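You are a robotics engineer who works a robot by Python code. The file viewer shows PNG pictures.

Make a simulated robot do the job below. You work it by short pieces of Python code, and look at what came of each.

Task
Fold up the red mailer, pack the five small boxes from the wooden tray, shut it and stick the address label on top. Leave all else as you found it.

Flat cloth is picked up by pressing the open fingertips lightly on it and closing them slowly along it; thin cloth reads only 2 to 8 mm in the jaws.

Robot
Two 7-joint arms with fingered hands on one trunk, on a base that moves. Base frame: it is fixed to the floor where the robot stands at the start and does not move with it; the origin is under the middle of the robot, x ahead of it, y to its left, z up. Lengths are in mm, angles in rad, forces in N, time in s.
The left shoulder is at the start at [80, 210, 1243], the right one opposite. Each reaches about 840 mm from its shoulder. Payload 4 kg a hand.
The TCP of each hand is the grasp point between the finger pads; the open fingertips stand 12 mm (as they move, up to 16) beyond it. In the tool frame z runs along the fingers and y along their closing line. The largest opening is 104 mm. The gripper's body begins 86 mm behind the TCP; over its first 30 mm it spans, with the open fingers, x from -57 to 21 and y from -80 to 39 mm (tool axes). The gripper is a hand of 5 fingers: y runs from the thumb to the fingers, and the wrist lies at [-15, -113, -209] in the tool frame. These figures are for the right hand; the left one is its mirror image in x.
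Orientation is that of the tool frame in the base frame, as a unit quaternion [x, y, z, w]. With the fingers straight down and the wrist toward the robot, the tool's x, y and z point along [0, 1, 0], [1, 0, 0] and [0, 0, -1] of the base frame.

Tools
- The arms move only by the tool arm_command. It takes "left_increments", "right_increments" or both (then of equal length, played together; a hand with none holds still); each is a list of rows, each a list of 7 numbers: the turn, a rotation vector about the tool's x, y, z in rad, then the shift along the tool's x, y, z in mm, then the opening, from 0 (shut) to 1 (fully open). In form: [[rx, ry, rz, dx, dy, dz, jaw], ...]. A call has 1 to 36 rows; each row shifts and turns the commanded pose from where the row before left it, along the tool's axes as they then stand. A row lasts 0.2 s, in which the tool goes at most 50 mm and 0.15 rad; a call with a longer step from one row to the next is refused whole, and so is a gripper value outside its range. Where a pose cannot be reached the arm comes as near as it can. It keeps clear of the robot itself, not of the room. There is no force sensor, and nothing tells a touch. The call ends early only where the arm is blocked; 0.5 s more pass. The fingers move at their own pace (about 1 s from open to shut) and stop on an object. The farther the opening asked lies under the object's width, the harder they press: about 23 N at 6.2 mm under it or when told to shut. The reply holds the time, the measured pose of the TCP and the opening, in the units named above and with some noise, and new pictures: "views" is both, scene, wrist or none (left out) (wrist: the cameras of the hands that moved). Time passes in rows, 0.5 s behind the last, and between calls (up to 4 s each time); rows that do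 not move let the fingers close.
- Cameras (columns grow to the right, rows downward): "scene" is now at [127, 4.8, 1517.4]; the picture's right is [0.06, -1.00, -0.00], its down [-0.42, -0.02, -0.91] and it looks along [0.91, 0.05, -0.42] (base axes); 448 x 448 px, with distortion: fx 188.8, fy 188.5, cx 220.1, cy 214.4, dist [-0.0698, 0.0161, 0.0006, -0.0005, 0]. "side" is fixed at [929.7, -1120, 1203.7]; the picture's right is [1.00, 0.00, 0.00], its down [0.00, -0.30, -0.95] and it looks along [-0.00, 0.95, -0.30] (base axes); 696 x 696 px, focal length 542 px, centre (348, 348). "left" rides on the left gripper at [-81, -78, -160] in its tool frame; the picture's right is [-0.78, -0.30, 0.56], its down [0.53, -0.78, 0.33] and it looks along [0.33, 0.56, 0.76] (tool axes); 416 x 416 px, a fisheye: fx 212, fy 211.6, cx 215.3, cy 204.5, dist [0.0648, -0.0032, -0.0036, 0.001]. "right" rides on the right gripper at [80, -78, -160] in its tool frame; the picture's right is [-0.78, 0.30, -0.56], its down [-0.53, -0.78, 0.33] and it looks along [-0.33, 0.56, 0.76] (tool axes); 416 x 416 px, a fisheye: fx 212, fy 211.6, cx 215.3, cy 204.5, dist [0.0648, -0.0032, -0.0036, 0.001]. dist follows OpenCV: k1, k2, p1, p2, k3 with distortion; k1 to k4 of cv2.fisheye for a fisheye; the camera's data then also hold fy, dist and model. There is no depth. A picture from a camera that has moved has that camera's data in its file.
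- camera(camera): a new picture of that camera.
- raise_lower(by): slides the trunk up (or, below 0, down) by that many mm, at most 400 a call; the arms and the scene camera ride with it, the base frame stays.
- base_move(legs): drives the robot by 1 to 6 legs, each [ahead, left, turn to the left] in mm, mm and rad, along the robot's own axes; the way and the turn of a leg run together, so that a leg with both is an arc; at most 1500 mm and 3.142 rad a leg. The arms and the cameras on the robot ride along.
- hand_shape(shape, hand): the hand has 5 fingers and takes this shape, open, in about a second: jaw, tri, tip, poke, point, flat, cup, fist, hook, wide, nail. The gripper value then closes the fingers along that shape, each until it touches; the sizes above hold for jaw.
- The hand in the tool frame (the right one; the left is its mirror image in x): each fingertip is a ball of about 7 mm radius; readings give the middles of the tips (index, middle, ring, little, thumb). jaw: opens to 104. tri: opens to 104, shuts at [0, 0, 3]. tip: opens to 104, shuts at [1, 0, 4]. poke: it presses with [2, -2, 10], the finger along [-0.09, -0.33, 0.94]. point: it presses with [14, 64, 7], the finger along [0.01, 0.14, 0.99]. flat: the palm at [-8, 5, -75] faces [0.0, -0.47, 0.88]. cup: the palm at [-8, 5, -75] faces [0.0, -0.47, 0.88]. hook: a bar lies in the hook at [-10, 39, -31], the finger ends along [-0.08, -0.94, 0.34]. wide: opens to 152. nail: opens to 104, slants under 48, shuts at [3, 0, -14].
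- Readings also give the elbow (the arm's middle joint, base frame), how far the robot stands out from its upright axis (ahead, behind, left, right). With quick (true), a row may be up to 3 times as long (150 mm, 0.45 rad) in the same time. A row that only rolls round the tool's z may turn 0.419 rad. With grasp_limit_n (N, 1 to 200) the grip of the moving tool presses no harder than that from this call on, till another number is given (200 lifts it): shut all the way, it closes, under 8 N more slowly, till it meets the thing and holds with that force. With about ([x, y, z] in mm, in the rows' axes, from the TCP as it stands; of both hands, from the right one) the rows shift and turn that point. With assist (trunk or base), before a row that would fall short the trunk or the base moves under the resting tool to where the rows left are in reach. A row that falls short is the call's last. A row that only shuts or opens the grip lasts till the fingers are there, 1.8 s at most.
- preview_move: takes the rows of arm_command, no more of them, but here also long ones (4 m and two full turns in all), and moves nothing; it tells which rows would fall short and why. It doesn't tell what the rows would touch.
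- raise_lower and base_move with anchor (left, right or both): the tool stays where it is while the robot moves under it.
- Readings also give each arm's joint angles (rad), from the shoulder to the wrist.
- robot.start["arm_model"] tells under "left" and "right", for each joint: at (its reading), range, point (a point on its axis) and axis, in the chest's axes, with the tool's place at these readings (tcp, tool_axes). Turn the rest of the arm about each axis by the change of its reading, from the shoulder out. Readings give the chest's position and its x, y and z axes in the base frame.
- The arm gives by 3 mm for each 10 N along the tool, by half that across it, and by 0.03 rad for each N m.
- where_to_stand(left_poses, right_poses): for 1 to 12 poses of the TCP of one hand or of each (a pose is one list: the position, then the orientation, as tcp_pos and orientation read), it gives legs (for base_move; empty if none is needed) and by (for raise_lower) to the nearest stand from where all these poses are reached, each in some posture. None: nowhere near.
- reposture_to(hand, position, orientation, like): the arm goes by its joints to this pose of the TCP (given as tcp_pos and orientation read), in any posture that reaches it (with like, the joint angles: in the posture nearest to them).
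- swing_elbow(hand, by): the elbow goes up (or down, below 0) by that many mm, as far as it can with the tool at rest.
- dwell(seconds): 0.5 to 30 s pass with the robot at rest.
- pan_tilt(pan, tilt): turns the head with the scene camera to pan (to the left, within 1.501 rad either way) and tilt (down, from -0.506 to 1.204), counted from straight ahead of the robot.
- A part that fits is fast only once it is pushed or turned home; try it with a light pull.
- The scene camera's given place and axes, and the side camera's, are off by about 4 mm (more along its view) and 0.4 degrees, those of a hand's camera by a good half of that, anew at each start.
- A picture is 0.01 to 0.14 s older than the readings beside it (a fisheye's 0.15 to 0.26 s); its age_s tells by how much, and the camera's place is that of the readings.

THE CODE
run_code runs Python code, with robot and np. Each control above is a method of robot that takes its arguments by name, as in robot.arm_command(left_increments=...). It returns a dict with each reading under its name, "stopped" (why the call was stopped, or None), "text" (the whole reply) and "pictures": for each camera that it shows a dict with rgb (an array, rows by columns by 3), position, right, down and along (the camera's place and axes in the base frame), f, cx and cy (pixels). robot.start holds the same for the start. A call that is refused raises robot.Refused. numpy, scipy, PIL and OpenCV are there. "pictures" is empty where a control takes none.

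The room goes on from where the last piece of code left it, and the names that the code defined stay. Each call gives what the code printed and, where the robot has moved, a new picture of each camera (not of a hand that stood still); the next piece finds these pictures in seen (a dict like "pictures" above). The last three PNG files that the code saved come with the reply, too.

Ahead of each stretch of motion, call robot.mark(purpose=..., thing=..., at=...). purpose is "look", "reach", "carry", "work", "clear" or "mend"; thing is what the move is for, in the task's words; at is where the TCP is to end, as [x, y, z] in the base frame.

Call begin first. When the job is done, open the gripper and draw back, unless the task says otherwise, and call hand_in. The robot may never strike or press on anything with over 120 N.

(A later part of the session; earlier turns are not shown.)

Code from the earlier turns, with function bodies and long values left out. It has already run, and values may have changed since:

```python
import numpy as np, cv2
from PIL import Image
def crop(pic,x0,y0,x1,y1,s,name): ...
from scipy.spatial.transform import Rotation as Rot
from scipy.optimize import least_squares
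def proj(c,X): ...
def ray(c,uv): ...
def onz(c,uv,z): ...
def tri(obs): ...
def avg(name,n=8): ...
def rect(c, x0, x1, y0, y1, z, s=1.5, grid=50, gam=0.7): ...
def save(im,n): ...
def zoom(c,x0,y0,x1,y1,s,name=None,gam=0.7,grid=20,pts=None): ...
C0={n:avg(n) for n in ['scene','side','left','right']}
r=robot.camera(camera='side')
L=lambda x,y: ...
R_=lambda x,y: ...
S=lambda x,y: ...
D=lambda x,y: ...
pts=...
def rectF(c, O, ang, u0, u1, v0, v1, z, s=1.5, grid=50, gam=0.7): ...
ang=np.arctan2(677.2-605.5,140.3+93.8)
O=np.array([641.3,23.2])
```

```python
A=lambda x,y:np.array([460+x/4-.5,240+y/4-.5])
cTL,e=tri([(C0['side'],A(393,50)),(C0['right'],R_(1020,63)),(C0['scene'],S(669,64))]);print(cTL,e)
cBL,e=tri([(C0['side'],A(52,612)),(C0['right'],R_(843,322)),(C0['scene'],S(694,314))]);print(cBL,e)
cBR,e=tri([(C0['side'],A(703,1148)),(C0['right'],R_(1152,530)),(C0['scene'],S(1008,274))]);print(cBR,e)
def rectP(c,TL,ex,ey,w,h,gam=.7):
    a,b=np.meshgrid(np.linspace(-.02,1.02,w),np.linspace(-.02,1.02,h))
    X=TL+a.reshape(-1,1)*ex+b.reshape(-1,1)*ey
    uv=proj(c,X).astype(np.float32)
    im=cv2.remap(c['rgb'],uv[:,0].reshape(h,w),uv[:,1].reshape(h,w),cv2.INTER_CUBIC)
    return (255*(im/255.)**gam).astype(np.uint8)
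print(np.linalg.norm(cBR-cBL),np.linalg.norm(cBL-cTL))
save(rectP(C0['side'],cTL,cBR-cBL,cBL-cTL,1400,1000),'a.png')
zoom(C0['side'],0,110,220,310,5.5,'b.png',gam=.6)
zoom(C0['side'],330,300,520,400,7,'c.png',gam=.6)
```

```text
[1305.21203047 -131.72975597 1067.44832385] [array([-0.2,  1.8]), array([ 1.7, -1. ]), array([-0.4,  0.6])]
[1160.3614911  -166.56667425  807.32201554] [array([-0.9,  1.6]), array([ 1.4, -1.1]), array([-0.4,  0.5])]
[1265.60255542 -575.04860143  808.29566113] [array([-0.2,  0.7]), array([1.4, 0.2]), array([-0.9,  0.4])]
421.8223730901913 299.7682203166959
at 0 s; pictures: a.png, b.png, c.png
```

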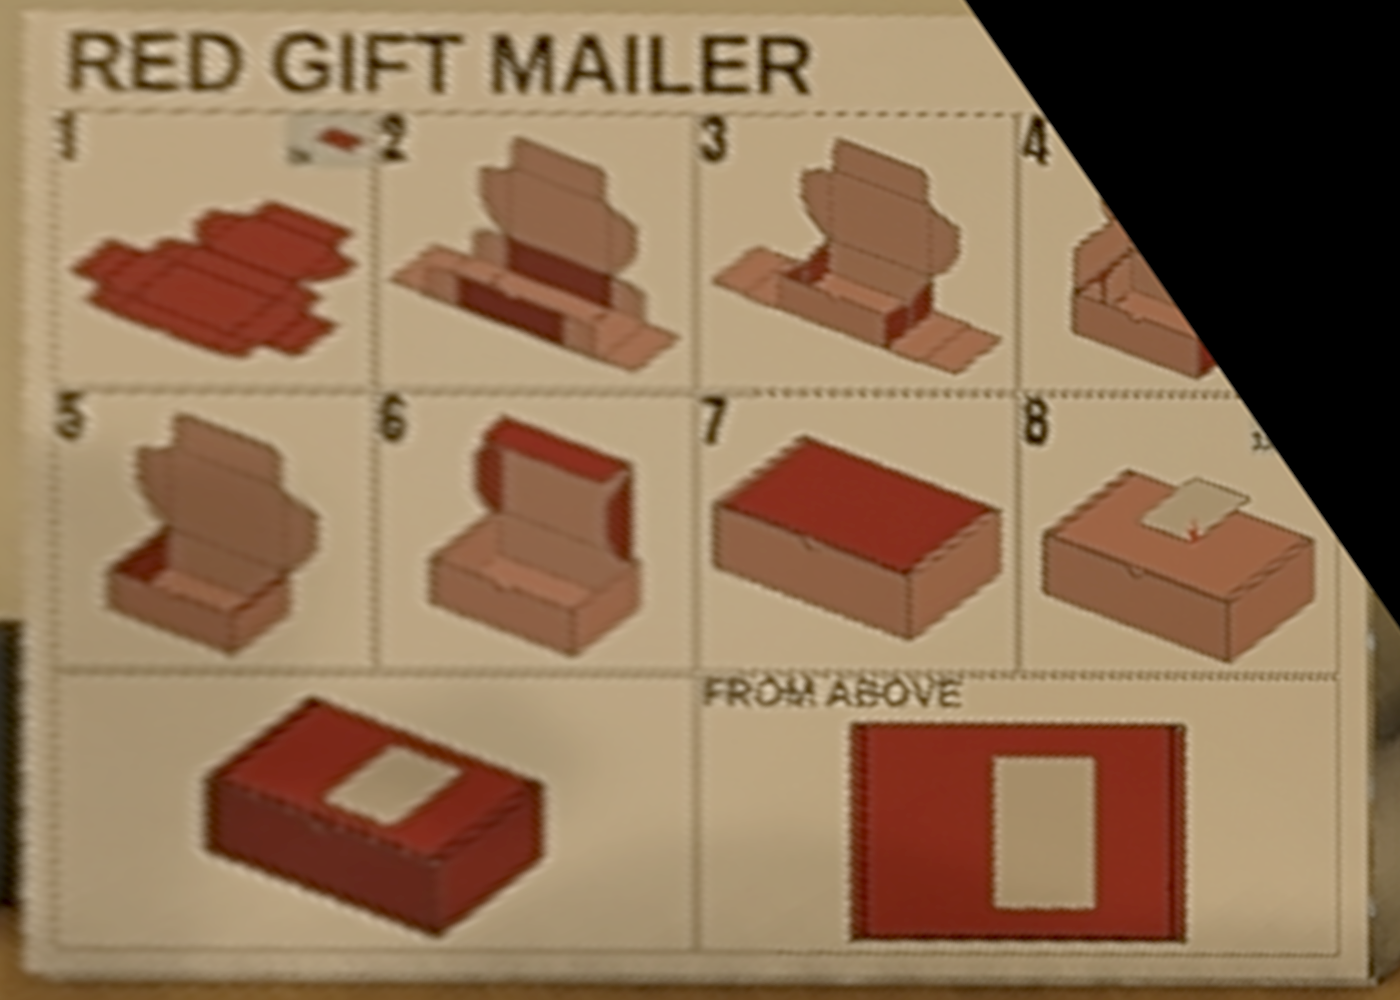

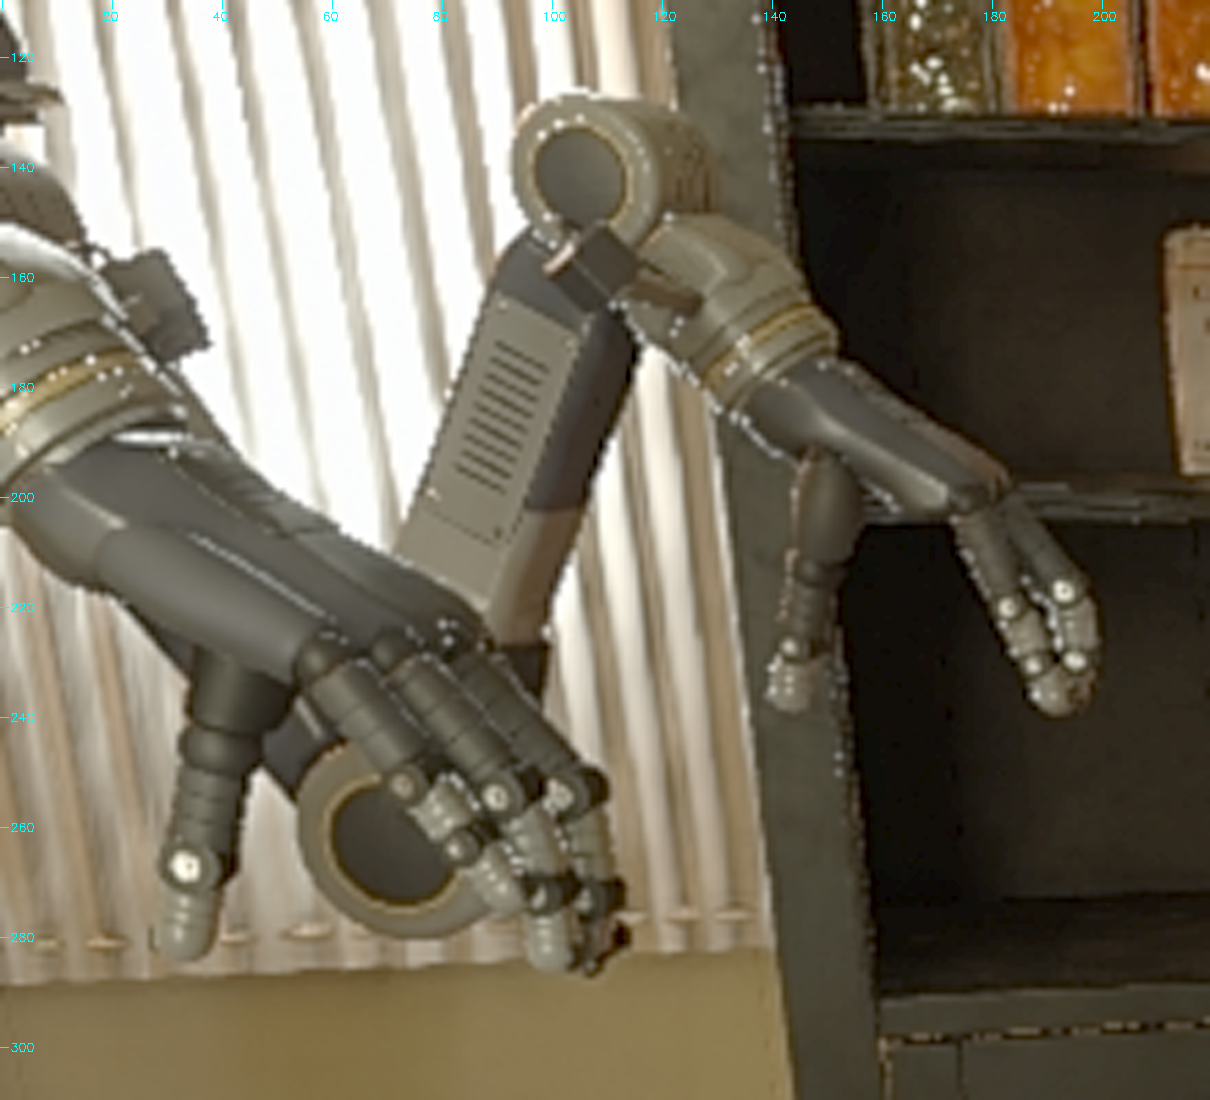

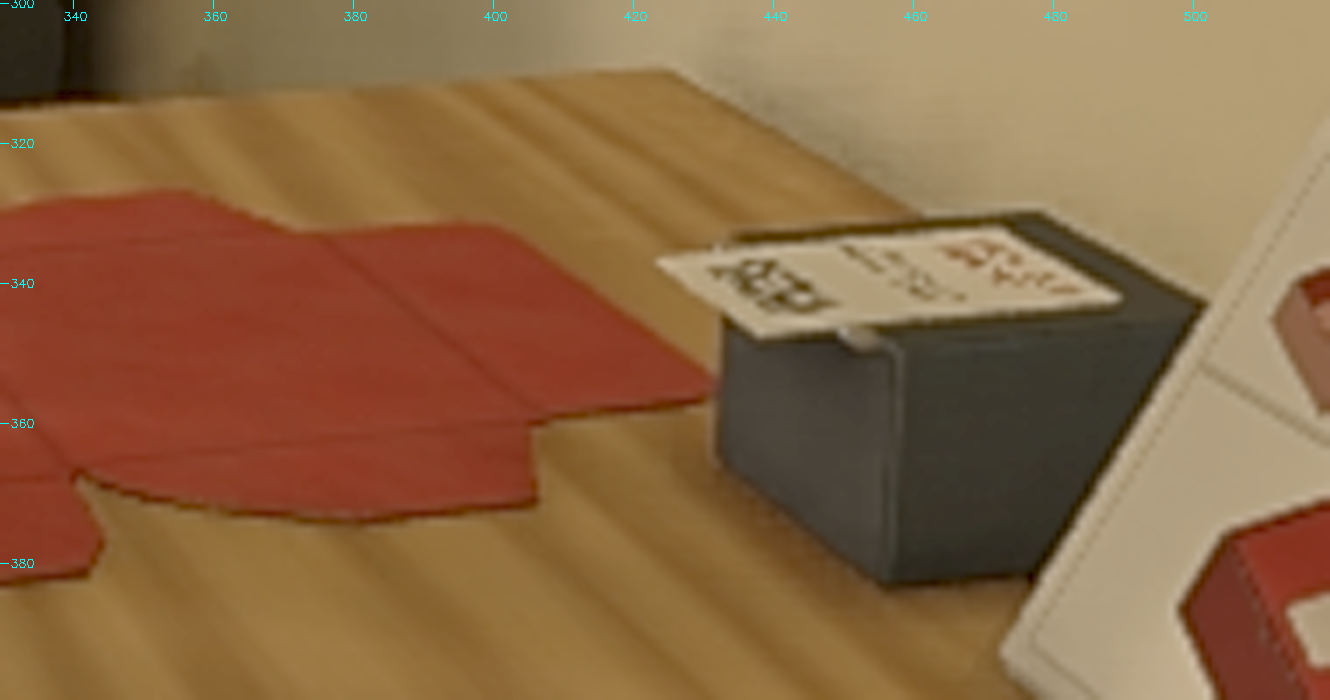

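```python
AM=robot.start['arm_model']
def fk(side,q,full=False):
    m=AM[side];R=np.eye(3);t=np.zeros(3);pts=[]
    for i in range(7):
        a=np.array(m['axis'][i],float);a/=np.linalg.norm(a);p=np.array(m['point'][i],float)
        pts.append(R@p+t)
        Ri=Rot.from_rotvec(a*(q[i]-m['at'][i])).as_matrix()
        t=t+R@(p-Ri@p);R=R@Ri
    T=np.array(m['tool_axes']).T
    if full: return R@np.array(m['tcp'])+t,R@T,pts
    return R@np.array(m['tcp'])+t,R@T
def Rx(a):return Rot.from_euler('x',a,degrees=True).as_matrix()
def Ry(a):return Rot.from_euler('y',a,degrees=True).as_matrix()
def Rz(a):return Rot.from_euler('z',a,degrees=True).as_matrix()
RD=np.array([[0,1,0],[1,0,0],[0,0,-1.]]).T
def ori(yaw=0,pitch=90,roll=0):
    # tool z points along yaw, pitched down by pitch; y up/ahead; roll about tool z
    return Rz(yaw)@Ry(pitch-90)@RD@Rz(roll)
def ik(side,p,R,q0=None,n=1):
    m=AM[side];lo,hi=np.array(m['range']).T
    best=None
    rng=np.random.default_rng(0)
    for k in range(n):
        qs=np.array(m['at']) if q0 is None else np.array(q0)
        qi=qs if k==0 else rng.uniform(lo,hi)*0.7+0.3*(lo+hi)/2
        qi=np.clip(qi,lo+.031,hi-.031)
        def res(q):
            pp,RR=fk(side,q)
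            return np.r_[pp-p,300*Rot.from_matrix(RR.T@R).as_rotvec(),0.6*(q-qs)]
        s=least_squares(res,qi,bounds=(lo+.03,hi-.03),max_nfev=60)
        e=np.linalg.norm(s.fun[:6])
        if best is None or s.cost<best[2]: best=(s.x,e,s.cost)
    return best[0],best[1]
print(ori(0,30).round(2))
def test(side,name,p,R,Ds=(340,400,460),hs=(0,-100,-200,100)):
    for D_ in Ds:
        out=[]
        for h in hs:
            pc=np.array([p[0]+D_-3,p[1],p[2]+805-1244-h])
            q,e=ik(side,pc,R,n=3);el=fk(side,q,True)[2][3]
            out.append(f"h{h}: e{e:.0f} el{el.round().astype(int)} q6 {q[5]:.1f}")
        print(name,D_,' | '.join(out))
test('right','pinch30',[-55,-40,0],ori(0,30))
test('right','z down wall',[0,-40,55],ori(0,90))
test('right','lifted',[0,-40,180],ori(0,75))
test('left','side roll',[80,100,130],ori(-90,90))
test('left','side roll2',[80,100,130],ori(-90,70))
test('left','dust pinch',[310,160,45],ori(-90,30,180))
test('left','dust pinch y',[310,160,45],ori(-65,30,180))
```

```text
[[ 0.    0.5   0.87]
 [ 1.    0.    0.  ]
 [ 0.    0.87 -0.5 ]]
pinch30 340 h0: e0 el[-130 -159 -211] q6 1.1 | h-100: e0 el[-175 -165 -158] q6 0.9 | h-200: e0 el[-192 -212 -133] q6 0.8 | h100: e0 el[ -52 -153 -265] q6 1.4
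pinch30 400 h0: e0 el[-101 -153 -236] q6 1.0 | h-100: e0 el[-145 -149 -193] q6 0.8 | h-200: e0 el[-169 -161 -166] q6 0.6 | h100: e0 el[ -22 -153 -278] q6 1.3
pinch30 460 h0: e0 el[ -62 -150 -259] q6 0.9 | h-100: e0 el[-105 -135 -227] q6 0.6 | h-200: e0 el[-129 -109 -194] q6 0.4 | h100: e0 el[  16 -143 -286] q6 1.2
z down wall 340 h0: e0 el[  -1 -219 -290] q6 -1.4 | h-100: e0 el[ 119 -229 -297] q6 -1.9 | h-200: e0 el[ 355 -318  -38] q6 -2.0 | h100: e0 el[ -33 -211 -279] q6 -1.0
z down wall 400 h0: e0 el[  68 -223 -300] q6 -1.4 | h-100: e0 el[ 164 -232 -286] q6 -1.8 | h-200: e0 el[ 336 -323 -100] q6 -2.0 | h100: e0 el[  30 -215 -297] q6 -1.0
z down wall 460 h0: e0 el[ 133 -233 -294] q6 -1.4 | h-100: e0 el[ 202 -233 -272] q6 -1.7 | h-200: e0 el[ 316 -287 -165] q6 -2.0 | h100: e0 el[  99 -228 -299] q6 -1.1
lifted 340 h0: e0 el[  48 -227 -298] q6 -1.6 | h-100: e0 el[ 111  -99 -277] q6 -2.0 | h-200: e0 el[ 334 -309  120] q6 -2.0 | h100: e0 el[ -51 -237 -270] q6 -1.1
lifted 400 h0: e0 el[ 110 -230 -298] q6 -1.6 | h-100: e0 el[ 180 -134 -272] q6 -2.0 | h-200: e0 el[ 349 -326   54] q6 -2.0 | h100: e0 el[   3 -218 -291] q6 -1.1
lifted 460 h0: e0 el[ 164 -239 -286] q6 -1.6 | h-100: e0 el[ 271 -233 -228] q6 -2.0 | h-200: e0 el[ 357 -317  -19] q6 -2.0 | h100: e0 el[  72 -223 -300] q6 -1.2
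side roll 340 h0: e0 el[ 190  231 -277] q6 -2.0 | h-100: e0 el[ 254  304 -224] q6 -2.0 | h-200: e0 el[ 308  338 -144] q6 -2.0 | h100: e0 el[ 146  222 -292] q6 -1.8
side roll 400 h0: e0 el[ 235  225 -255] q6 -1.9 | h-100: e0 el[ 284  278 -207] q6 -2.0 | h-200: e0 el[ 327  316 -129] q6 -2.0 | h100: e0 el[ 201  224 -273] q6 -1.7
side roll 460 h0: e0 el[ 278  220 -223] q6 -1.8 | h-100: e0 el[ 314  239 -182] q6 -2.0 | h-200: e0 el[ 347  283 -109] q6 -2.0 | h100: e0 el[ 254  220 -242] q6 -1.6
side roll2 340 h0: e0 el[ 169  222 -286] q6 -2.0 | h-100: e0 el[ 216  267 -260] q6 -2.0 | h-200: e0 el[ 275  302 -207] q6 -2.0 | h100: e0 el[ 140  219 -294] q6 -1.8
side roll2 400 h0: e0 el[ 218  229 -265] q6 -1.9 | h-100: e0 el[ 257  249 -237] q6 -2.0 | h-200: e0 el[ 302  285 -184] q6 -2.0 | h100: e0 el[ 198  221 -275] q6 -1.7
side roll2 460 h0: e0 el[ 266  231 -232] q6 -1.8 | h-100: e0 el[ 298  223 -203] q6 -2.0 | h-200: e0 el[ 330  261 -153] q6 -2.0 | h100: e0 el[ 256  223 -241] q6 -1.7
dust pinch 340 h0: e0 el[ 339  236 -145] q6 -1.4 | h-100: e0 el[ 342  221 -141] q6 -1.7 | h-200: e0 el[ 360  216 -100] q6 -1.9 | h100: e27 el[ 326  238 -166] q6 -1.2
dust pinch 400 h0: e40 el[ 352  238 -118] q6 -1.3 | h-100: e22 el[367 241 -73] q6 -1.5 | h-200: e17 el[375 242 -25] q6 -1.6 | h100: e70 el[ 331  234 -158] q6 -1.1
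dust pinch 460 h0: e86 el[ 354  234 -114] q6 -1.2 | h-100: e69 el[368 237 -71] q6 -1.4 | h-200: e63 el[375 239 -26] q6 -1.5 | h100: e115 el[ 335  231 -152] q6 -1.0
dust pinch y 340 h0: e0 el[ 290  195 -212] q6 -1.5 | h-100: e0 el[ 309  182 -188] q6 -1.8 | h-200: e0 el[ 339  173 -143] q6 -2.0 | h100: e0 el[ 297  218 -204] q6 -1.1
dust pinch y 400 h0: e0 el[ 349  233 -125] q6 -1.2 | h-100: e0 el[ 348  213 -131] q6 -1.5 | h-200: e0 el[363 208 -91] q6 -1.7 | h100: e33 el[ 327  229 -165] q6 -1.0
dust pinch y 460 h0: e47 el[ 352  229 -119] q6 -1.1 | h-100: e28 el[367 231 -74] q6 -1.3 | h-200: e22 el[375 233 -26] q6 -1.4 | h100: e79 el[ 332  225 -159] q6 -0.9
at 0 s; pictures: none, as the robot has not moved
```

```python
ST=dict(robot.start)
def upd(r):
    for k,v in r.items():
        if k not in('pictures',): ST[k]=v
    return r
def leg_to(x,y,th):
    x0,y0,t0=ST['robot x, y, heading'];d=th-t0
    v=np.array([[np.cos(t0),np.sin(t0)],[-np.sin(t0),np.cos(t0)]])@np.array([x-x0,y-y0])
    if abs(d)>1e-4:
        V=np.array([[np.sin(d)/d,-(1-np.cos(d))/d],[(1-np.cos(d))/d,np.sin(d)/d]]);v=np.linalg.solve(V,v)
    return [float(v[0]),float(v[1]),float(d)]
Of=O+5*np.array([np.cos(ang),np.sin(ang)])
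tgt=Of-380*np.array([np.cos(ang),np.sin(ang)])
lg=leg_to(tgt[0],tgt[1],ang);print(tgt,lg)
e=np.r_[tgt,0]+Rz(np.degrees(ang))@np.array(ST['right_tcp_pos'])
robot.mark(purpose='reach',thing='red mailer',at=e.round().tolist())
r=upd(robot.base_move(legs=[lg]));print(r['text'])
robot.mark(purpose='look',thing='red mailer',at=list(r['right_tcp_pos']))
r=upd(robot.pan_tilt(pan=0.0,tilt=1.0));print(r['text'])
```

```text
[282.74076849 -86.61929474] [269.5611039182009, -127.65416007902424, 0.29720767978888857]
clock: 2.6
left_tcp_pos: [693.7, 249.4, 1060.8]
left_orientation: [0.594, 0.805, -0.001, -0.002]
left_width: 103.5
left_shape: jaw
left_fingertips: [[-6.0, 57.8, 3.0], [11.4, 59.6, 3.6], [28.1, 59.6, 0.2], [42.6, 57.1, -18.4], [-0.3, -58.7, 2.2]]
left_joint angles: [0.101, 0.684, -0.106, 1.969, 0.072, -2.002, 0.054]
left_elbow: [451.0, 208.1, 997.8]
right_tcp_pos: [825.4, -199.1, 1041.5]
right_orientation: [0.593, 0.805, -0.001, -0.001]
right_width: 103.7
right_shape: jaw
right_fingertips: [[6.0, 57.8, 2.9], [-10.9, 59.4, 4.3], [-27.2, 59.7, 0.5], [-43.0, 57.3, -19.4], [-0.4, -59.5, 2.2]]
right_joint angles: [0.581, 0.66, -0.4, 1.963, 0.368, -1.895, 0.065]
right_elbow: [578.2, -317.3, 993.4]
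trunk travel left (down, up): [-618.0, 222.0]
robot x, y, heading: [281.8, -85.4, 0.302]
stands out: [571.0, 270.0, 280.0, 369.0]
chest position: [282.6, -86.1, 1243.8]
chest axes: [[0.9551, 0.2963, -0.0033], [-0.2963, 0.9551, 0.0005], [0.0033, 0.0005, 1.0]]
head pan, tilt: [0.056, 0.433]
clock: 4.0
left_tcp_pos: [693.3, 249.1, 1061.1]
left_orientation: [0.594, 0.805, -0.001, -0.001]
left_width: 103.5
left_shape: jaw
left_fingertips: [[-6.0, 57.8, 3.0], [11.4, 59.6, 3.6], [28.1, 59.6, 0.2], [42.6, 57.1, -18.4], [-0.3, -58.7, 2.2]]
left_joint angles: [0.103, 0.684, -0.106, 1.97, 0.072, -2.002, 0.054]
left_elbow: [451.0, 208.1, 997.8]
right_tcp_pos: [823.6, -201.0, 1042.2]
right_orientation: [0.593, 0.805, 0.0, -0.001]
right_width: 103.7
right_shape: jaw
right_fingertips: [[6.0, 57.8, 2.9], [-10.9, 59.4, 4.3], [-27.2, 59.7, 0.5], [-43.0, 57.3, -19.4], [-0.4, -59.5, 2.2]]
right_joint angles: [0.581, 0.66, -0.4, 1.963, 0.368, -1.895, 0.065]
right_elbow: [578.2, -317.3, 993.4]
trunk travel left (down, up): [-618.0, 222.0]
robot x, y, heading: [281.8, -85.4, 0.302]
stands out: [569.0, 270.0, 280.0, 369.0]
chest position: [282.0, -85.4, 1243.1]
chest axes: [[0.9551, 0.2962, -0.0025], [-0.2962, 0.9551, 0.0003], [0.0025, 0.0005, 1.0]]
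head pan, tilt: [-0.002, 1.0]
at 4 s; pictures: scene, right, left, side
```

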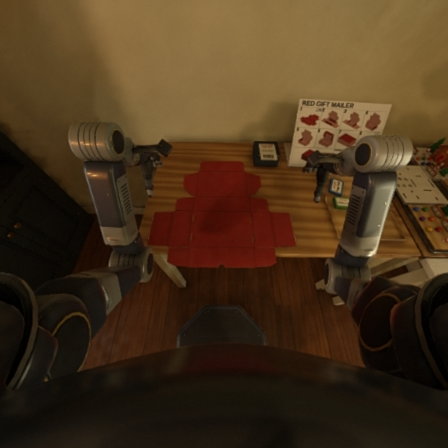

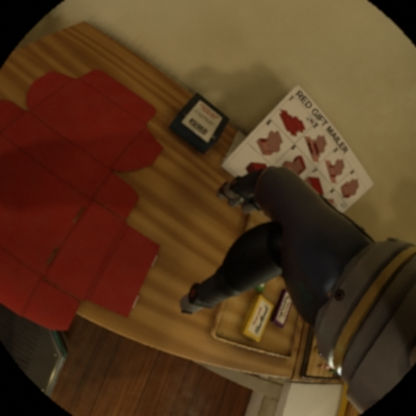

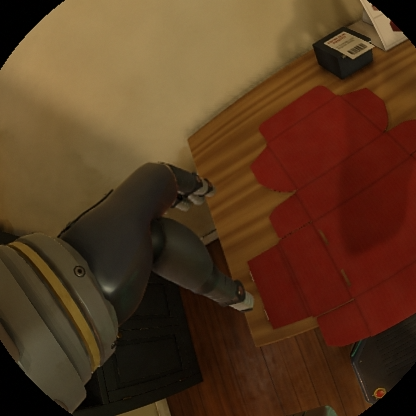

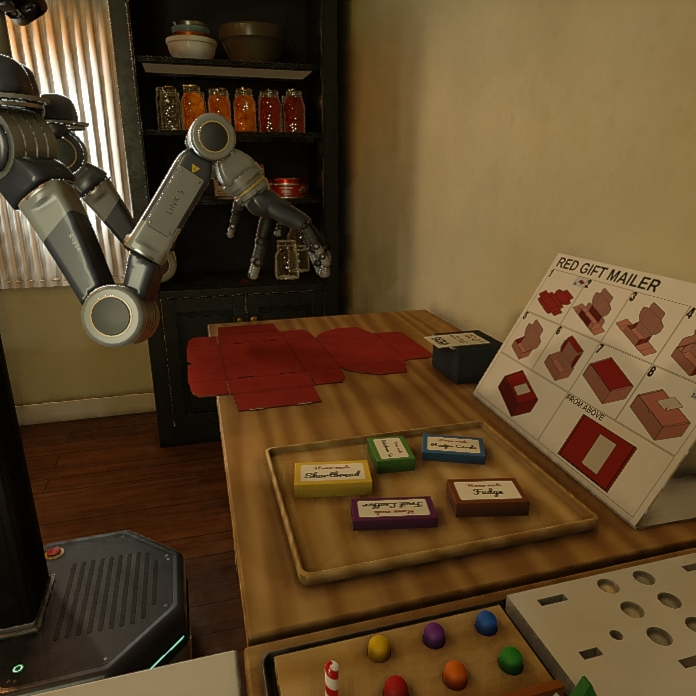

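```python
C1={n:avg(n) for n in ['scene','side','left','right']}
from scipy.ndimage import map_coordinates, gaussian_filter
def corr(c,d):
    c2=dict(c);M=np.array([c['right'],c['down'],c['along']]).T
    U,_,Vt=np.linalg.svd(M);M=U@Vt
    c2['position']=c['position']+M@d[:3];M2=M@Rot.from_rotvec(d[3:6]).as_matrix()
    c2['right'],c2['down'],c2['along']=M2.T;return c2
names=['H1','E','S','a1','a2','Df','T','U','W','B','B2','B3']
dim0=dict(H1=76,E=198,S=281,a1=5,a2=156,Df=180,T=108,U=467,W=122.5,B=161,B2=237,B3=394)
def segs(d):
    out=[]
    for s in(1,-1):
        out+=[('e',[-d['H1'],s*20],[-d['H1'],s*110],[-1,0]),('e',[-48,s*d['E']],[-10,s*d['E']],[0,s]),
          ('e',[66,s*d['S']],[98,s*d['S']],[0,s]),('e',[d['a1'],s*220],[d['a1'],s*272],[-1,0]),('e',[d['a2'],s*220],[d['a2'],s*272],[1,0]),
          ('e',[172,s*d['E']],[210,s*d['E']],[0,s]),('e',[318,s*d['Df']],[355,s*d['Df']],[0,s]),('e',[408,s*d['T']],[442,s*d['T']],[0,s]),
          ('e',[d['U'],s*5],[d['U'],s*80],[1,0]),('c',[0,s*5],[0,s*110],[1,0]),('c',[d['B'],s*5],[d['B'],s*110],[1,0]),('c',[d['B2'],s*5],[d['B2'],s*105],[1,0]),('c',[d['B3'],s*5],[d['B3'],s*100],[1,0]),
          ('c',[64,s*d['W']],[100,s*d['W']],[0,s])]
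    return out
def toW(x,uv):
    uv=np.atleast_2d(uv);c,s=np.cos(x[2]),np.sin(x[2])
    return np.stack([x[0]+uv[:,0]*c-uv[:,1]*s,x[1]+uv[:,0]*s+uv[:,1]*c,np.full(len(uv),x[3])],-1)
views=[('scene',C0['scene']),('scene',C1['scene']),('side',C1['side']),('left',C0['left']),('left',C1['left']),('right',C0['right']),('right',C1['right'])]
cn=['scene','side','left','right']
x=np.r_[Of,ang,807.5,[dim0[n] for n in names],np.zeros(24)]
def unpack(x): return dict(zip(names,x[4:16])),{n:x[16+6*i:22+6*i] for i,n in enumerate(cn)}
def measure(x,rng):
    d,cc=unpack(x);obs=[]
    for vi,(n,c) in enumerate(views):
        c2=corr(c,cc[n]);im=c['rgb'].astype(float)
        G=im[...,1];Rr=im[...,0]
        for si,(t,a,b,nn) in enumerate(segs(d)):
            a,b,nn=map(np.array,(a,b,nn));ts=np.linspace(0,1,14)[:,None];P_=a+(b-a)*ts
            p=proj(c2,toW(x,P_));pn=proj(c2,toW(x,P_+nn))-p
            tt=p[-1]-p[0];tt/=np.linalg.norm(tt);nrm=np.array([-tt[1],tt[0]]);nrm*=np.sign(nrm@pn.mean(0))
            if p.min()<6 or p.max()>im.shape[0]-7: continue
            o=np.arange(-rng,rng+.01,.1)
            q=p[:,None,:]+o[None,:,None]*nrm
            g=map_coordinates(G,[q[...,1],q[...,0]],order=3).mean(0);rr=map_coordinates(Rr,[q[...,1],q[...,0]],order=3).mean(0)
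            if g[0]/max(rr[0],1)>0.3 or rr[0]<35: continue
            if t=='e':
                f=rr-2.0*g
                if f[0]-f[-1]<20: continue
                mid=(f[:5].mean()+f[-5:].mean())/2;k=np.argmax(f<mid)
            else:
                if g[-1]/rr[-1]>0.3: continue
                f=rr-np.linspace(rr[0],rr[-1],len(o));k=np.argmin(f)
                if f[k]>-2: continue
            obs.append((vi,si,p[7]+o[k]*nrm,nrm))
    return obs
def resid(x,obs):
    d,cc=unpack(x);sg=segs(d);cs=[corr(c,cc[n]) for n,c in views];r=[]
    for vi,si,p,nrm in obs:
        t,a,b,nn=sg[si];P_=np.array(a)+(np.array(b)-a)*7/13
        r.append((proj(cs[vi],toW(x,P_))[0]-p)@nrm/0.35)
    for n in cn:
        s=(3,0.005) if n in('scene','side') else (1.8,0.003)
        r+=list(cc[n][:3]/s[0])+list(cc[n][3:]/s[1])
    return np.array(r)
for rng in(4,3,2.5):
    obs=measure(x,rng);s=least_squares(resid,x,args=(obs,),loss='soft_l1',x_scale=np.r_[1,1,.003,1,np.ones(12),np.tile([1,1,1,.002,.002,.002],4)]);x=s.x
    print(len(obs),np.median(np.abs(s.fun[:len(obs)]))*.35,x[:4].round(3))
d,CC=unpack(x);print({k:round(v,1) for k,v in d.items()});print({k:np.r_[v[:3],np.degrees(v[3:])].round(2) for k,v in CC.items()})
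print(np.sqrt(np.diag(np.linalg.inv(s.jac.T@s.jac)))[:4])
XB=x.copy()
save(rectF(corr(C1['left'],CC['left']),x[:2],x[2],-100,500,-200,360,x[3],2.2),'a.png')
save(rectF(corr(C1['right'],CC['right']),x[:2],x[2],-100,600,-760,100,x[3],1.6),'b.png')
zoom(C1['left'],230,160,416,360,6,'c.png')
```

```text
167 0.10036271791562791 [6.47655e+02 2.62230e+01 2.94000e-01 8.00638e+02]
167 0.0991322219568138 [6.47684e+02 2.63980e+01 2.94000e-01 8.00168e+02]
167 0.09509436285010282 [6.47584e+02 2.64610e+01 2.94000e-01 7.99850e+02]
{'H1': np.float64(75.8), 'E': np.float64(200.6), 'S': np.float64(285.9), 'a1': np.float64(3.9), 'a2': np.float64(159.7), 'Df': np.float64(183.1), 'T': np.float64(110.5), 'U': np.float64(473.9), 'W': np.float64(126.1), 'B': np.float64(163.5), 'B2': np.float64(240.9), 'B3': np.float64(400.8)}
{'scene': array([-1.22, -0.44,  2.62, -0.1 , -0.2 , -0.01]), 'side': array([ 0.27,  1.21,  0.58, -0.27,  0.18, -0.25]), 'left': array([-0.01,  0.5 , -0.51, -0.32, -0.1 , -0.09]), 'right': array([ 2.18,  1.05, -2.01, -0.01,  0.14,  0.25])}
[1.09198467e+00 1.11827996e+00 1.37051426e-03 1.59361983e+00]
at 4 s; pictures: a.png, b.png, c.png
```

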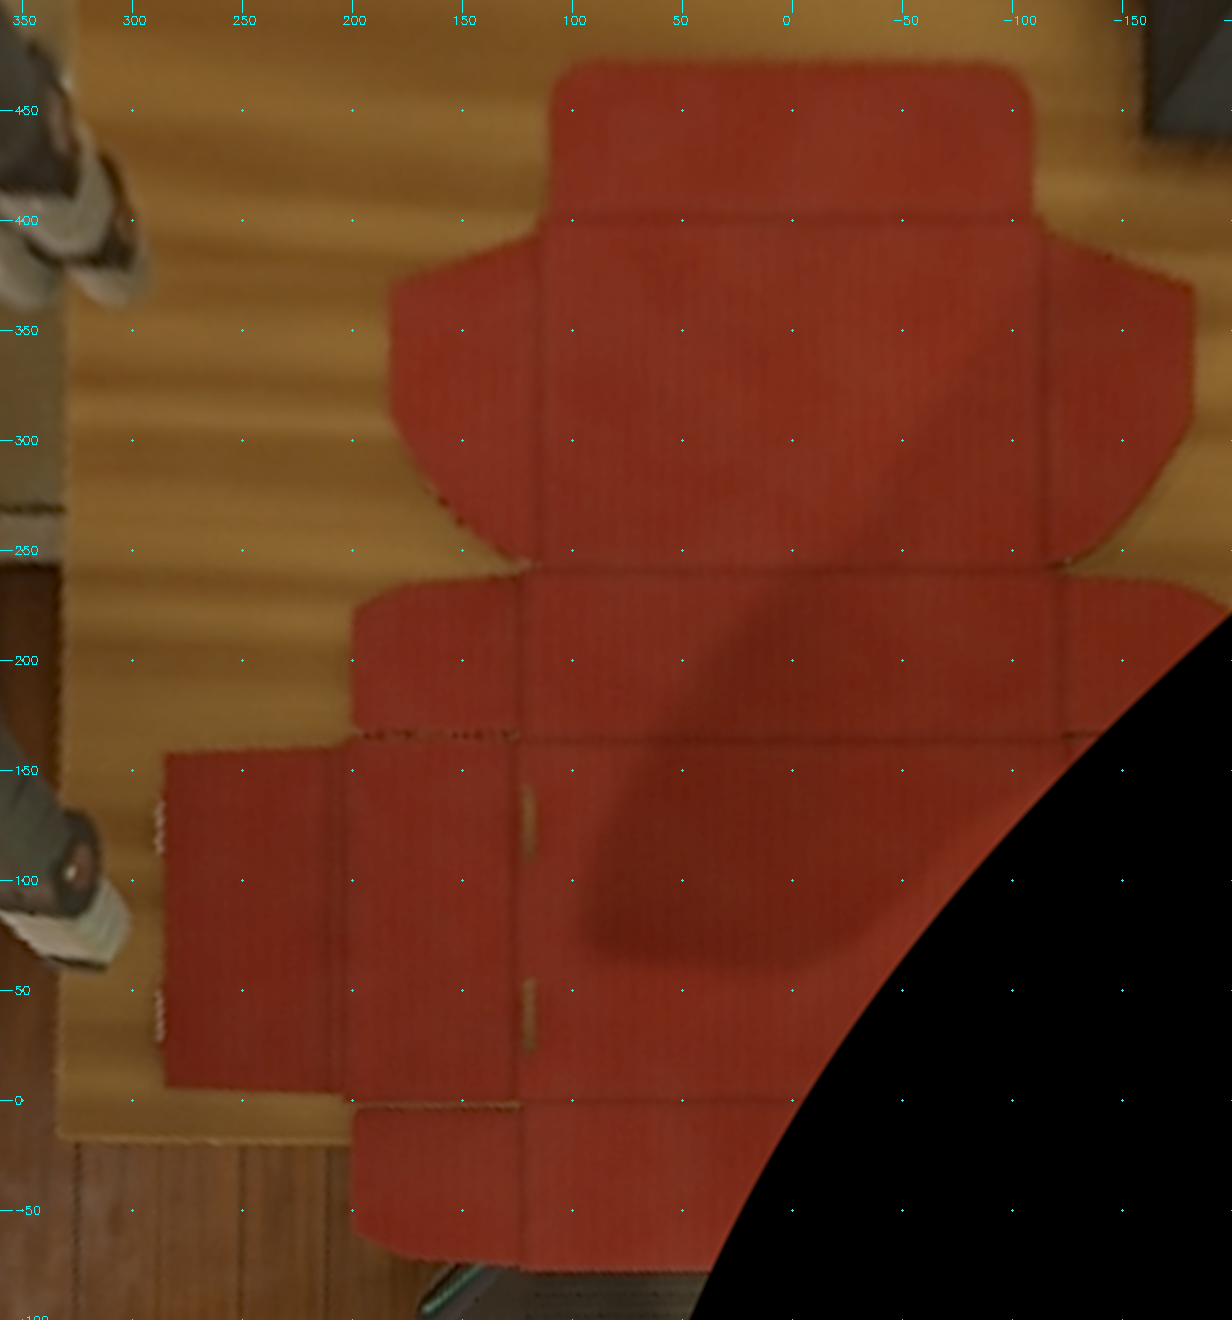

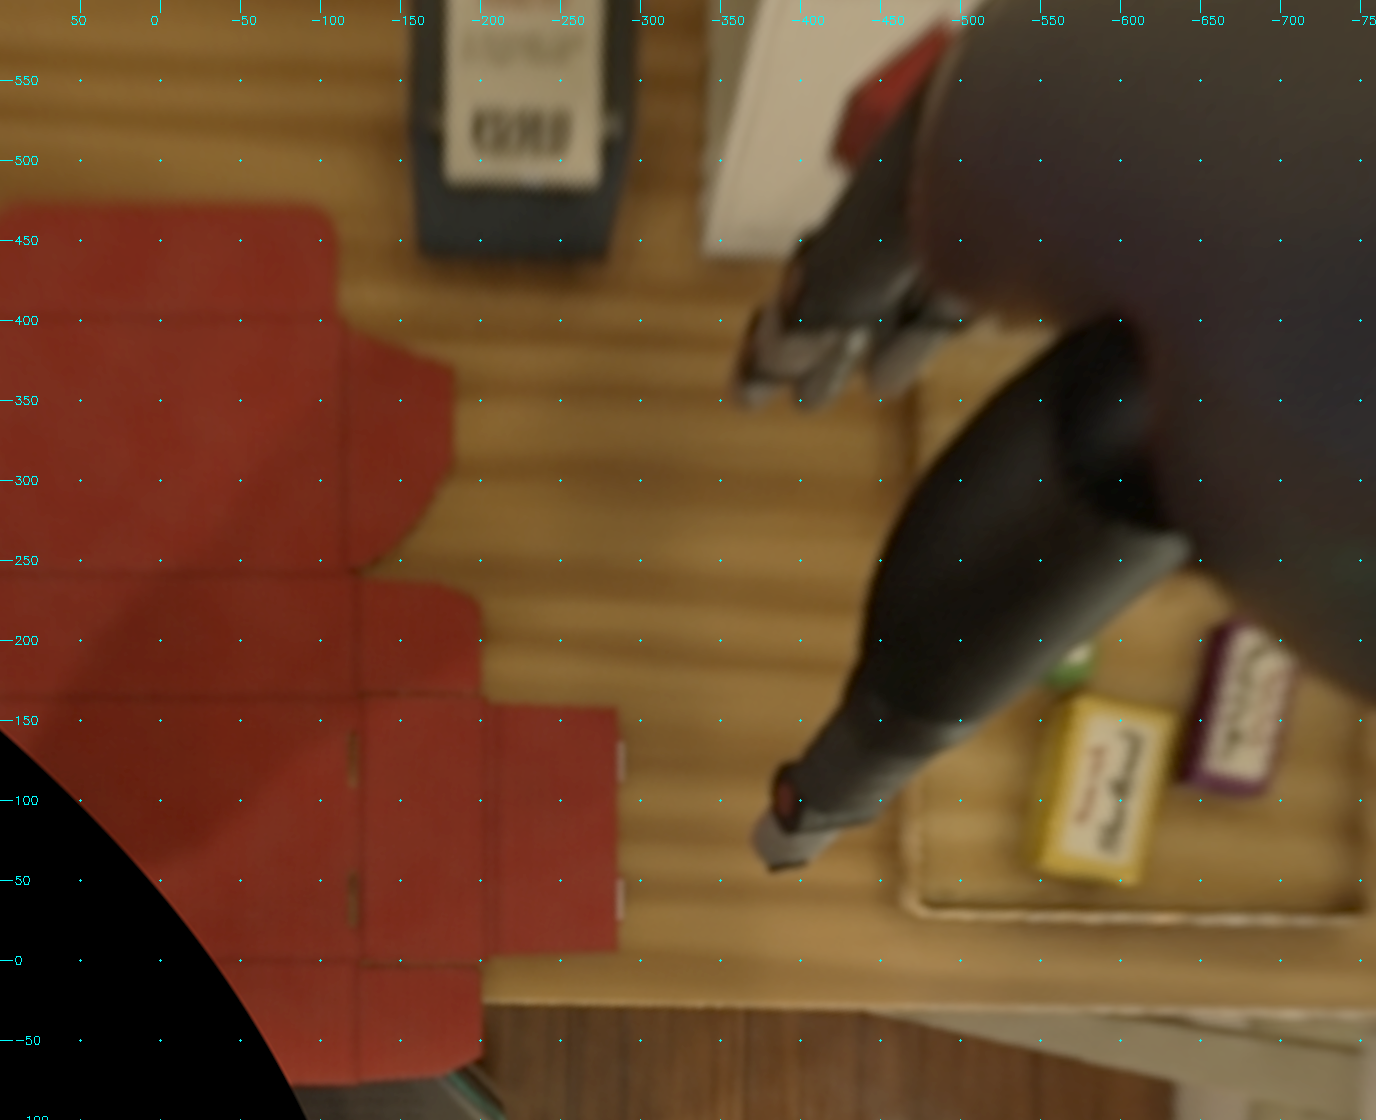

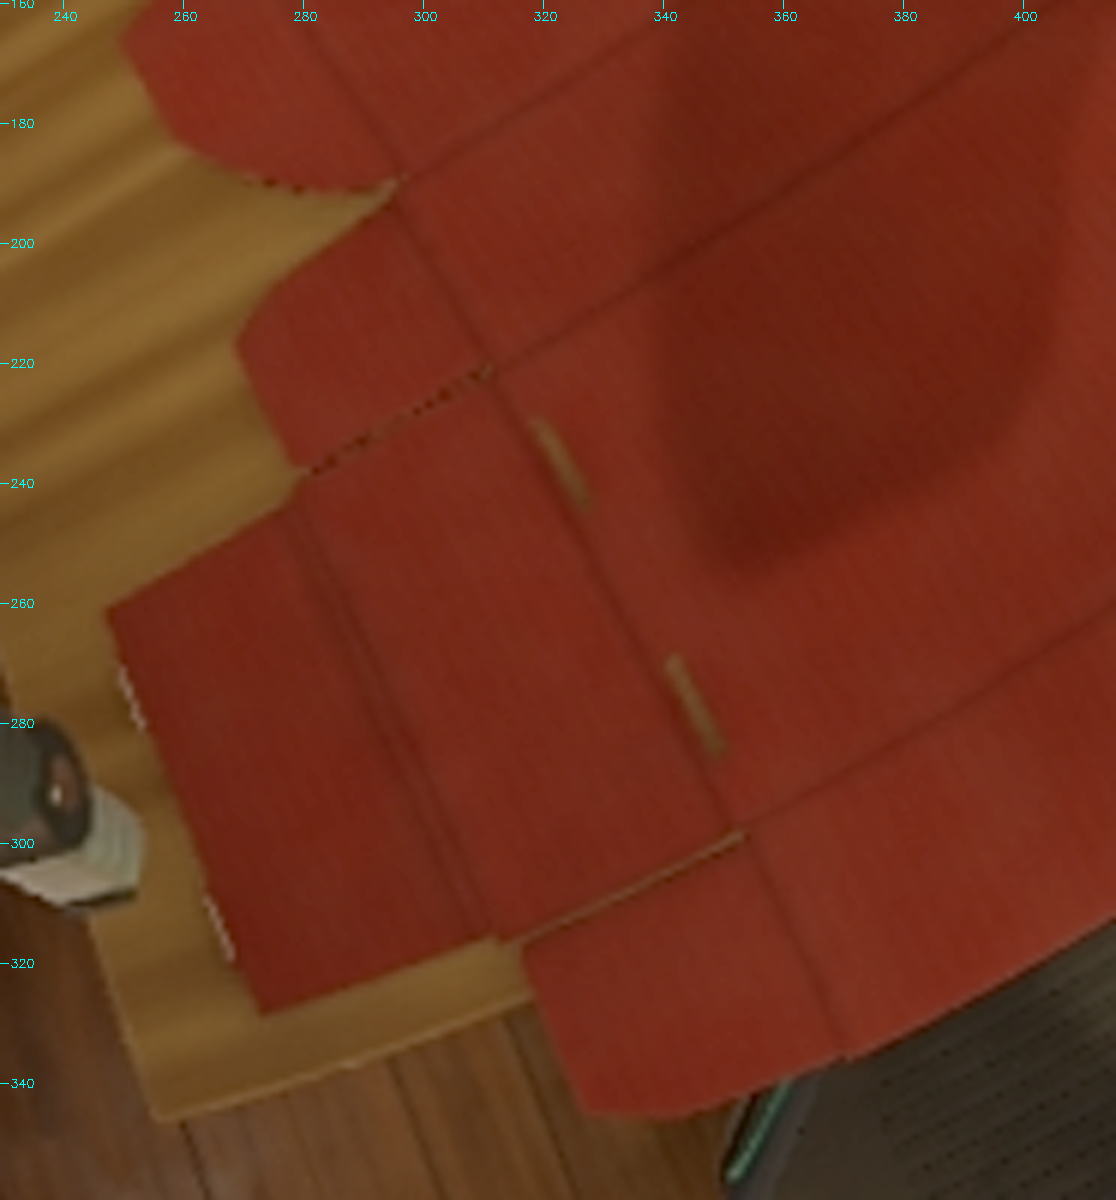

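```python
ZT=799.0
FO=np.array([XB[0],XB[1],ZT]);FR=Rz(np.degrees(XB[2]))
def W(p): return FO+np.asarray(p,float)@FR.T
def Finv(p): return (np.asarray(p,float)-FO)@FR
def meas(side):
    return Finv(ST[side+'_tcp_pos']),FR.T@Rot.from_quat(ST[side+'_orientation']).as_matrix()
def cam(n,k=6): return corr(avg(n,k),CC[n])
def toolview(c,side,x=0,s=4,gam=.55,y0=-160,y1=130,z0=-250,z1=30):
    p,R=meas(side)
    Y,Z=np.meshgrid(y0+np.arange(int((y1-y0)*s))/s,z0+np.arange(int((z1-z0)*s))/s)
    X=W(p+np.stack([np.full(Y.size,x),Y.ravel(),Z.ravel()],-1)@R.T)
    uv=proj(c,X).astype(np.float32)
    im=cv2.remap(c['rgb'],uv[:,0].reshape(Y.shape),uv[:,1].reshape(Y.shape),cv2.INTER_CUBIC)
    im=(255*(im/255.)**gam).astype(np.uint8).copy()
    for y in range(y0,y1,20):
        cv2.putText(im,str(y),(int((y-y0)*s)-10,12),0,.4,(0,255,255),1)
        for z in range(int(np.ceil(z0/20)*20),z1,20): cv2.circle(im,(int((y-y0)*s),int((z-z0)*s)),1,(0,255,255),-1)
    for z in range(int(np.ceil(z0/20)*20),z1,20): cv2.putText(im,str(z),(2,int((z-z0)*s)+4),0,.4,(0,255,255),1)
    for t in ST[side+'_fingertips']: cv2.circle(im,(int((t[1]-y0)*s),int((t[2]-z0)*s)),int(7*s),(0,255,0),1)
    return im
sd=corr(C1['side'],CC['side'])
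save(toolview(sd,'right'),'a.png')
print(meas('left'),meas('right'))
```

```text
(array([108.24137694, 199.85420955, 262.1       ]), array([[-5.53842755e-03,  9.99980749e-01, -2.79787997e-03],
       [ 9.99984574e-01,  5.53958510e-03,  4.06144853e-04],
       [ 4.21636128e-04, -2.79558741e-03, -9.99996003e-01]])) (array([ 102.5902127 , -268.69265506,  243.2       ]), array([[-0.00714759,  0.99997374, -0.00119787],
       [ 0.99997316,  0.00714951,  0.001602  ],
       [ 0.00161052, -0.00118639, -0.999998  ]]))
at 4 s; pictures: a.png
```

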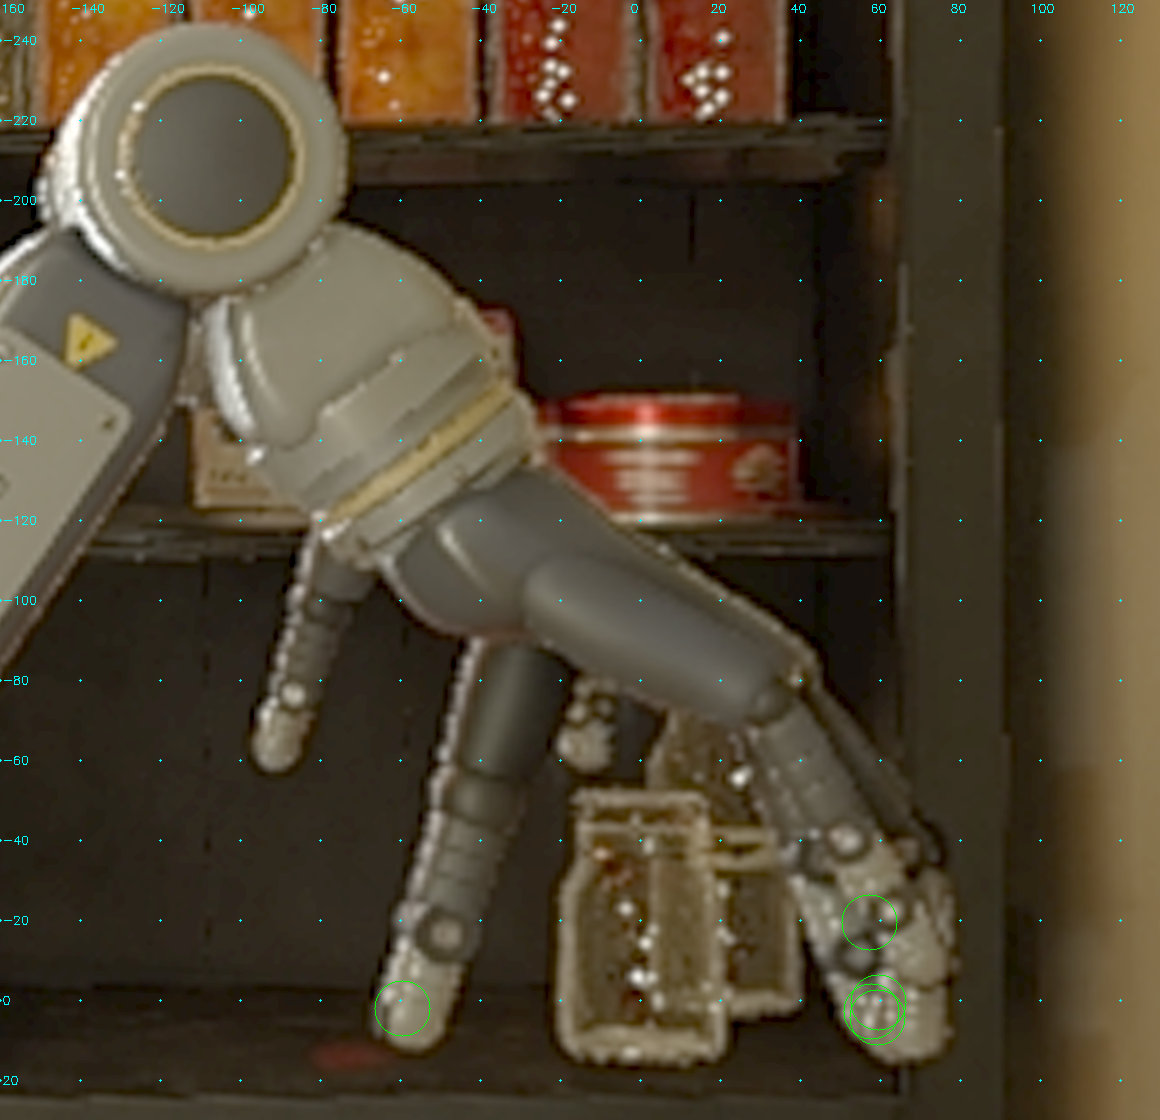

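```python
from scipy.spatial.transform import Slerp
for uv in[(22,450),(8,370),(40,560)]:
    d_=ray(sd,uv)@FR;p0=Finv(sd['position']);print((p0+d_*(-50-p0[1])/d_[1]).round())
CMD={s:[*meas(s),1.0] for s in('left','right')}
def rv(Ra,Rb): return Rot.from_matrix(Ra.T@Rb).as_rotvec()
def seg(a,b,n):
    r=rv(a[1],b[1]);return [(a[0]+(np.array(b[0],float)-a[0])*t,a[1]@Rot.from_rotvec(r*t).as_matrix(),a[2]+(b[2]-a[2])*t) for t in np.arange(1,n+1)/n]
def path(side,wps,start=None,vmax=42,wmax=.14):
    # wps: (p,R,jaw[,step mm or -rows])
    cur=tuple(CMD[side]) if start is None else start;out=[]
    for w in wps:
        p=np.array(cur[0] if w[0] is None else w[0],float);R=cur[1] if w[1] is None else w[1];j=cur[2] if w[2] is None else w[2]
        v=w[3] if len(w)>3 else vmax
        n=max(1,int(np.ceil(np.linalg.norm(rv(cur[1],R))/wmax-1e-6)),int(np.ceil(np.linalg.norm(p-cur[0])/(v if v>0 else 49)-1e-6)),int(-v) if v<0 else 0)
        out+=seg(cur,(p,R,j),n);cur=out[-1]
    return out
def rows(side,ps,start=None):
    cur=CMD[side] if start is None else start;out=[]
    for p,R,j in ps:
        out.append([float(a) for a in np.r_[rv(cur[1],R),cur[1].T@(p-cur[0]),np.clip(j,0,1)]]);cur=(p,R,j)
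    return out
def pad(ps,n,side,front=False):
    if front: return [tuple(CMD[side])]*(n-len(ps))+ps
    return ps+[ps[-1]]*(n-len(ps))
def prev(L=None,R=None):
    kw={}
    if L and R: n=max(len(L),len(R));L=pad(L,n,'left');R=pad(R,n,'right')
    def dec(ps): 
        k=int(np.ceil(len(ps)/36));return ps[::-1][::k][::-1]
    if L: kw['left_increments']=rows('left',dec(L))
    if R: kw['right_increments']=rows('right',dec(R))
    print(robot.preview_move(**kw)['text'])
def status():
    for s in('left','right'):
        p,R=meas(s);print(s,'p',p.round(1),'err',(p-CMD[s][0]).round(1),'rot',np.degrees(rv(CMD[s][1],R)).round(1),'w',ST[s+'_width'],ST[s+'_shape'],'q',ST[s+'_joint angles'],'el',Finv(ST[s+'_elbow']).round())
def go(L=None,R=None,quiet=False,**kw):
    n=max(len(L or []),len(R or []))
    if L: L=pad(L,n,'left')
    if R: R=pad(R,n,'right')
    for i in range(0,n,36):
        a=dict(kw)
        if L: a['left_increments']=rows('left',L[i:i+36])
        if R: a['right_increments']=rows('right',R[i:i+36])
        r=upd(robot.arm_command(**a))
        if L: CMD['left']=list(L[i:i+36][-1])
        if R: CMD['right']=list(R[i:i+36][-1])
        if r['stopped'] or 'short' in r['text']:
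            print('STOPPED',r['stopped'],r['text']);status();raise RuntimeError('stopped')
    if not quiet: print('t',ST['clock']);status()
    return r
def mark(purpose,thing,p): robot.mark(purpose=purpose,thing=thing,at=W(p).round(1).tolist())
def tips(side):
    p,R=meas(side);return p+np.array(ST[side+'_fingertips'])@R.T
TH=np.array([0,-59.5,2.2]);THA=np.array([0,-27,90.]);THA/=np.linalg.norm(THA)
def fw_pose(th,pitch,yaw,v=-25,s=22):
    R=ori(yaw,pitch);a=R@THA;a2=np.array([a[0],a[2]]);a2/=np.linalg.norm(a2)
    t=np.radians(th);e=np.array([-np.cos(t),np.sin(t)]);nn=np.array([-a2[1],a2[0]])
    ap=np.degrees(np.arctan2(-a2[1],a2[0]))
    if ap>th: tip=76*e+s*a2-9.5*nn
    else: tip=(76-s)*e+9*np.array([-np.sin(t),-np.cos(t)])
    return np.array([tip[0],v,tip[1]])-R@TH,R,1.0
p0=fw_pose(-6,30,20,s=26)
Rp=path('right',[([-20,-200,170],ori(10,60),1),(p0[0]+[-35,-20,25],p0[1],1),(p0[0]+[-14,-3,-2],None,1),(p0[0],None,1,15)])
Rf=[fw_pose(th,30+max(0,th-5)*.52,20*max(0,1-th/100),s=26-6*min(1,th/50)) for th in range(6,121,12)]
prev(R=Rp+Rf)
Lp=path('left',[([105,65,60],ori(-80,90),1),([105,65,20],None,1,20)])
prev(L=Lp);print(len(Lp),len(Rp),len(Rf))
prev(L=Lp,R=Rp+Rf)
```

```text
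[-411.  -50. -136.]
[-407.  -50.   36.]
[-419.  -50. -403.]
every row is in reach
right fingertips at the last pose, as now bent (base frame): [[779.0, 47.0, 860.0], [785.0, 31.0, 859.0], [790.0, 15.0, 863.0], [791.0, -1.0, 882.0], [669.0, 7.0, 854.0]]
every row is in reach
left fingertips at the last pose, as now bent (base frame): [[748.0, 65.0, 816.0], [764.0, 72.0, 815.0], [779.0, 79.0, 819.0], [791.0, 88.0, 838.0], [700.0, 172.0, 817.0]]
13 12 10
every row is in reach
left fingertips at the last pose, as now bent (base frame): [[748.0, 65.0, 816.0], [764.0, 72.0, 815.0], [779.0, 79.0, 819.0], [791.0, 88.0, 838.0], [700.0, 172.0, 817.0]]
right fingertips at the last pose, as now bent (base frame): [[779.0, 47.0, 860.0], [785.0, 31.0, 859.0], [790.0, 15.0, 863.0], [791.0, -1.0, 882.0], [669.0, 7.0, 854.0]]
at 4 s; pictures: scene, side
```

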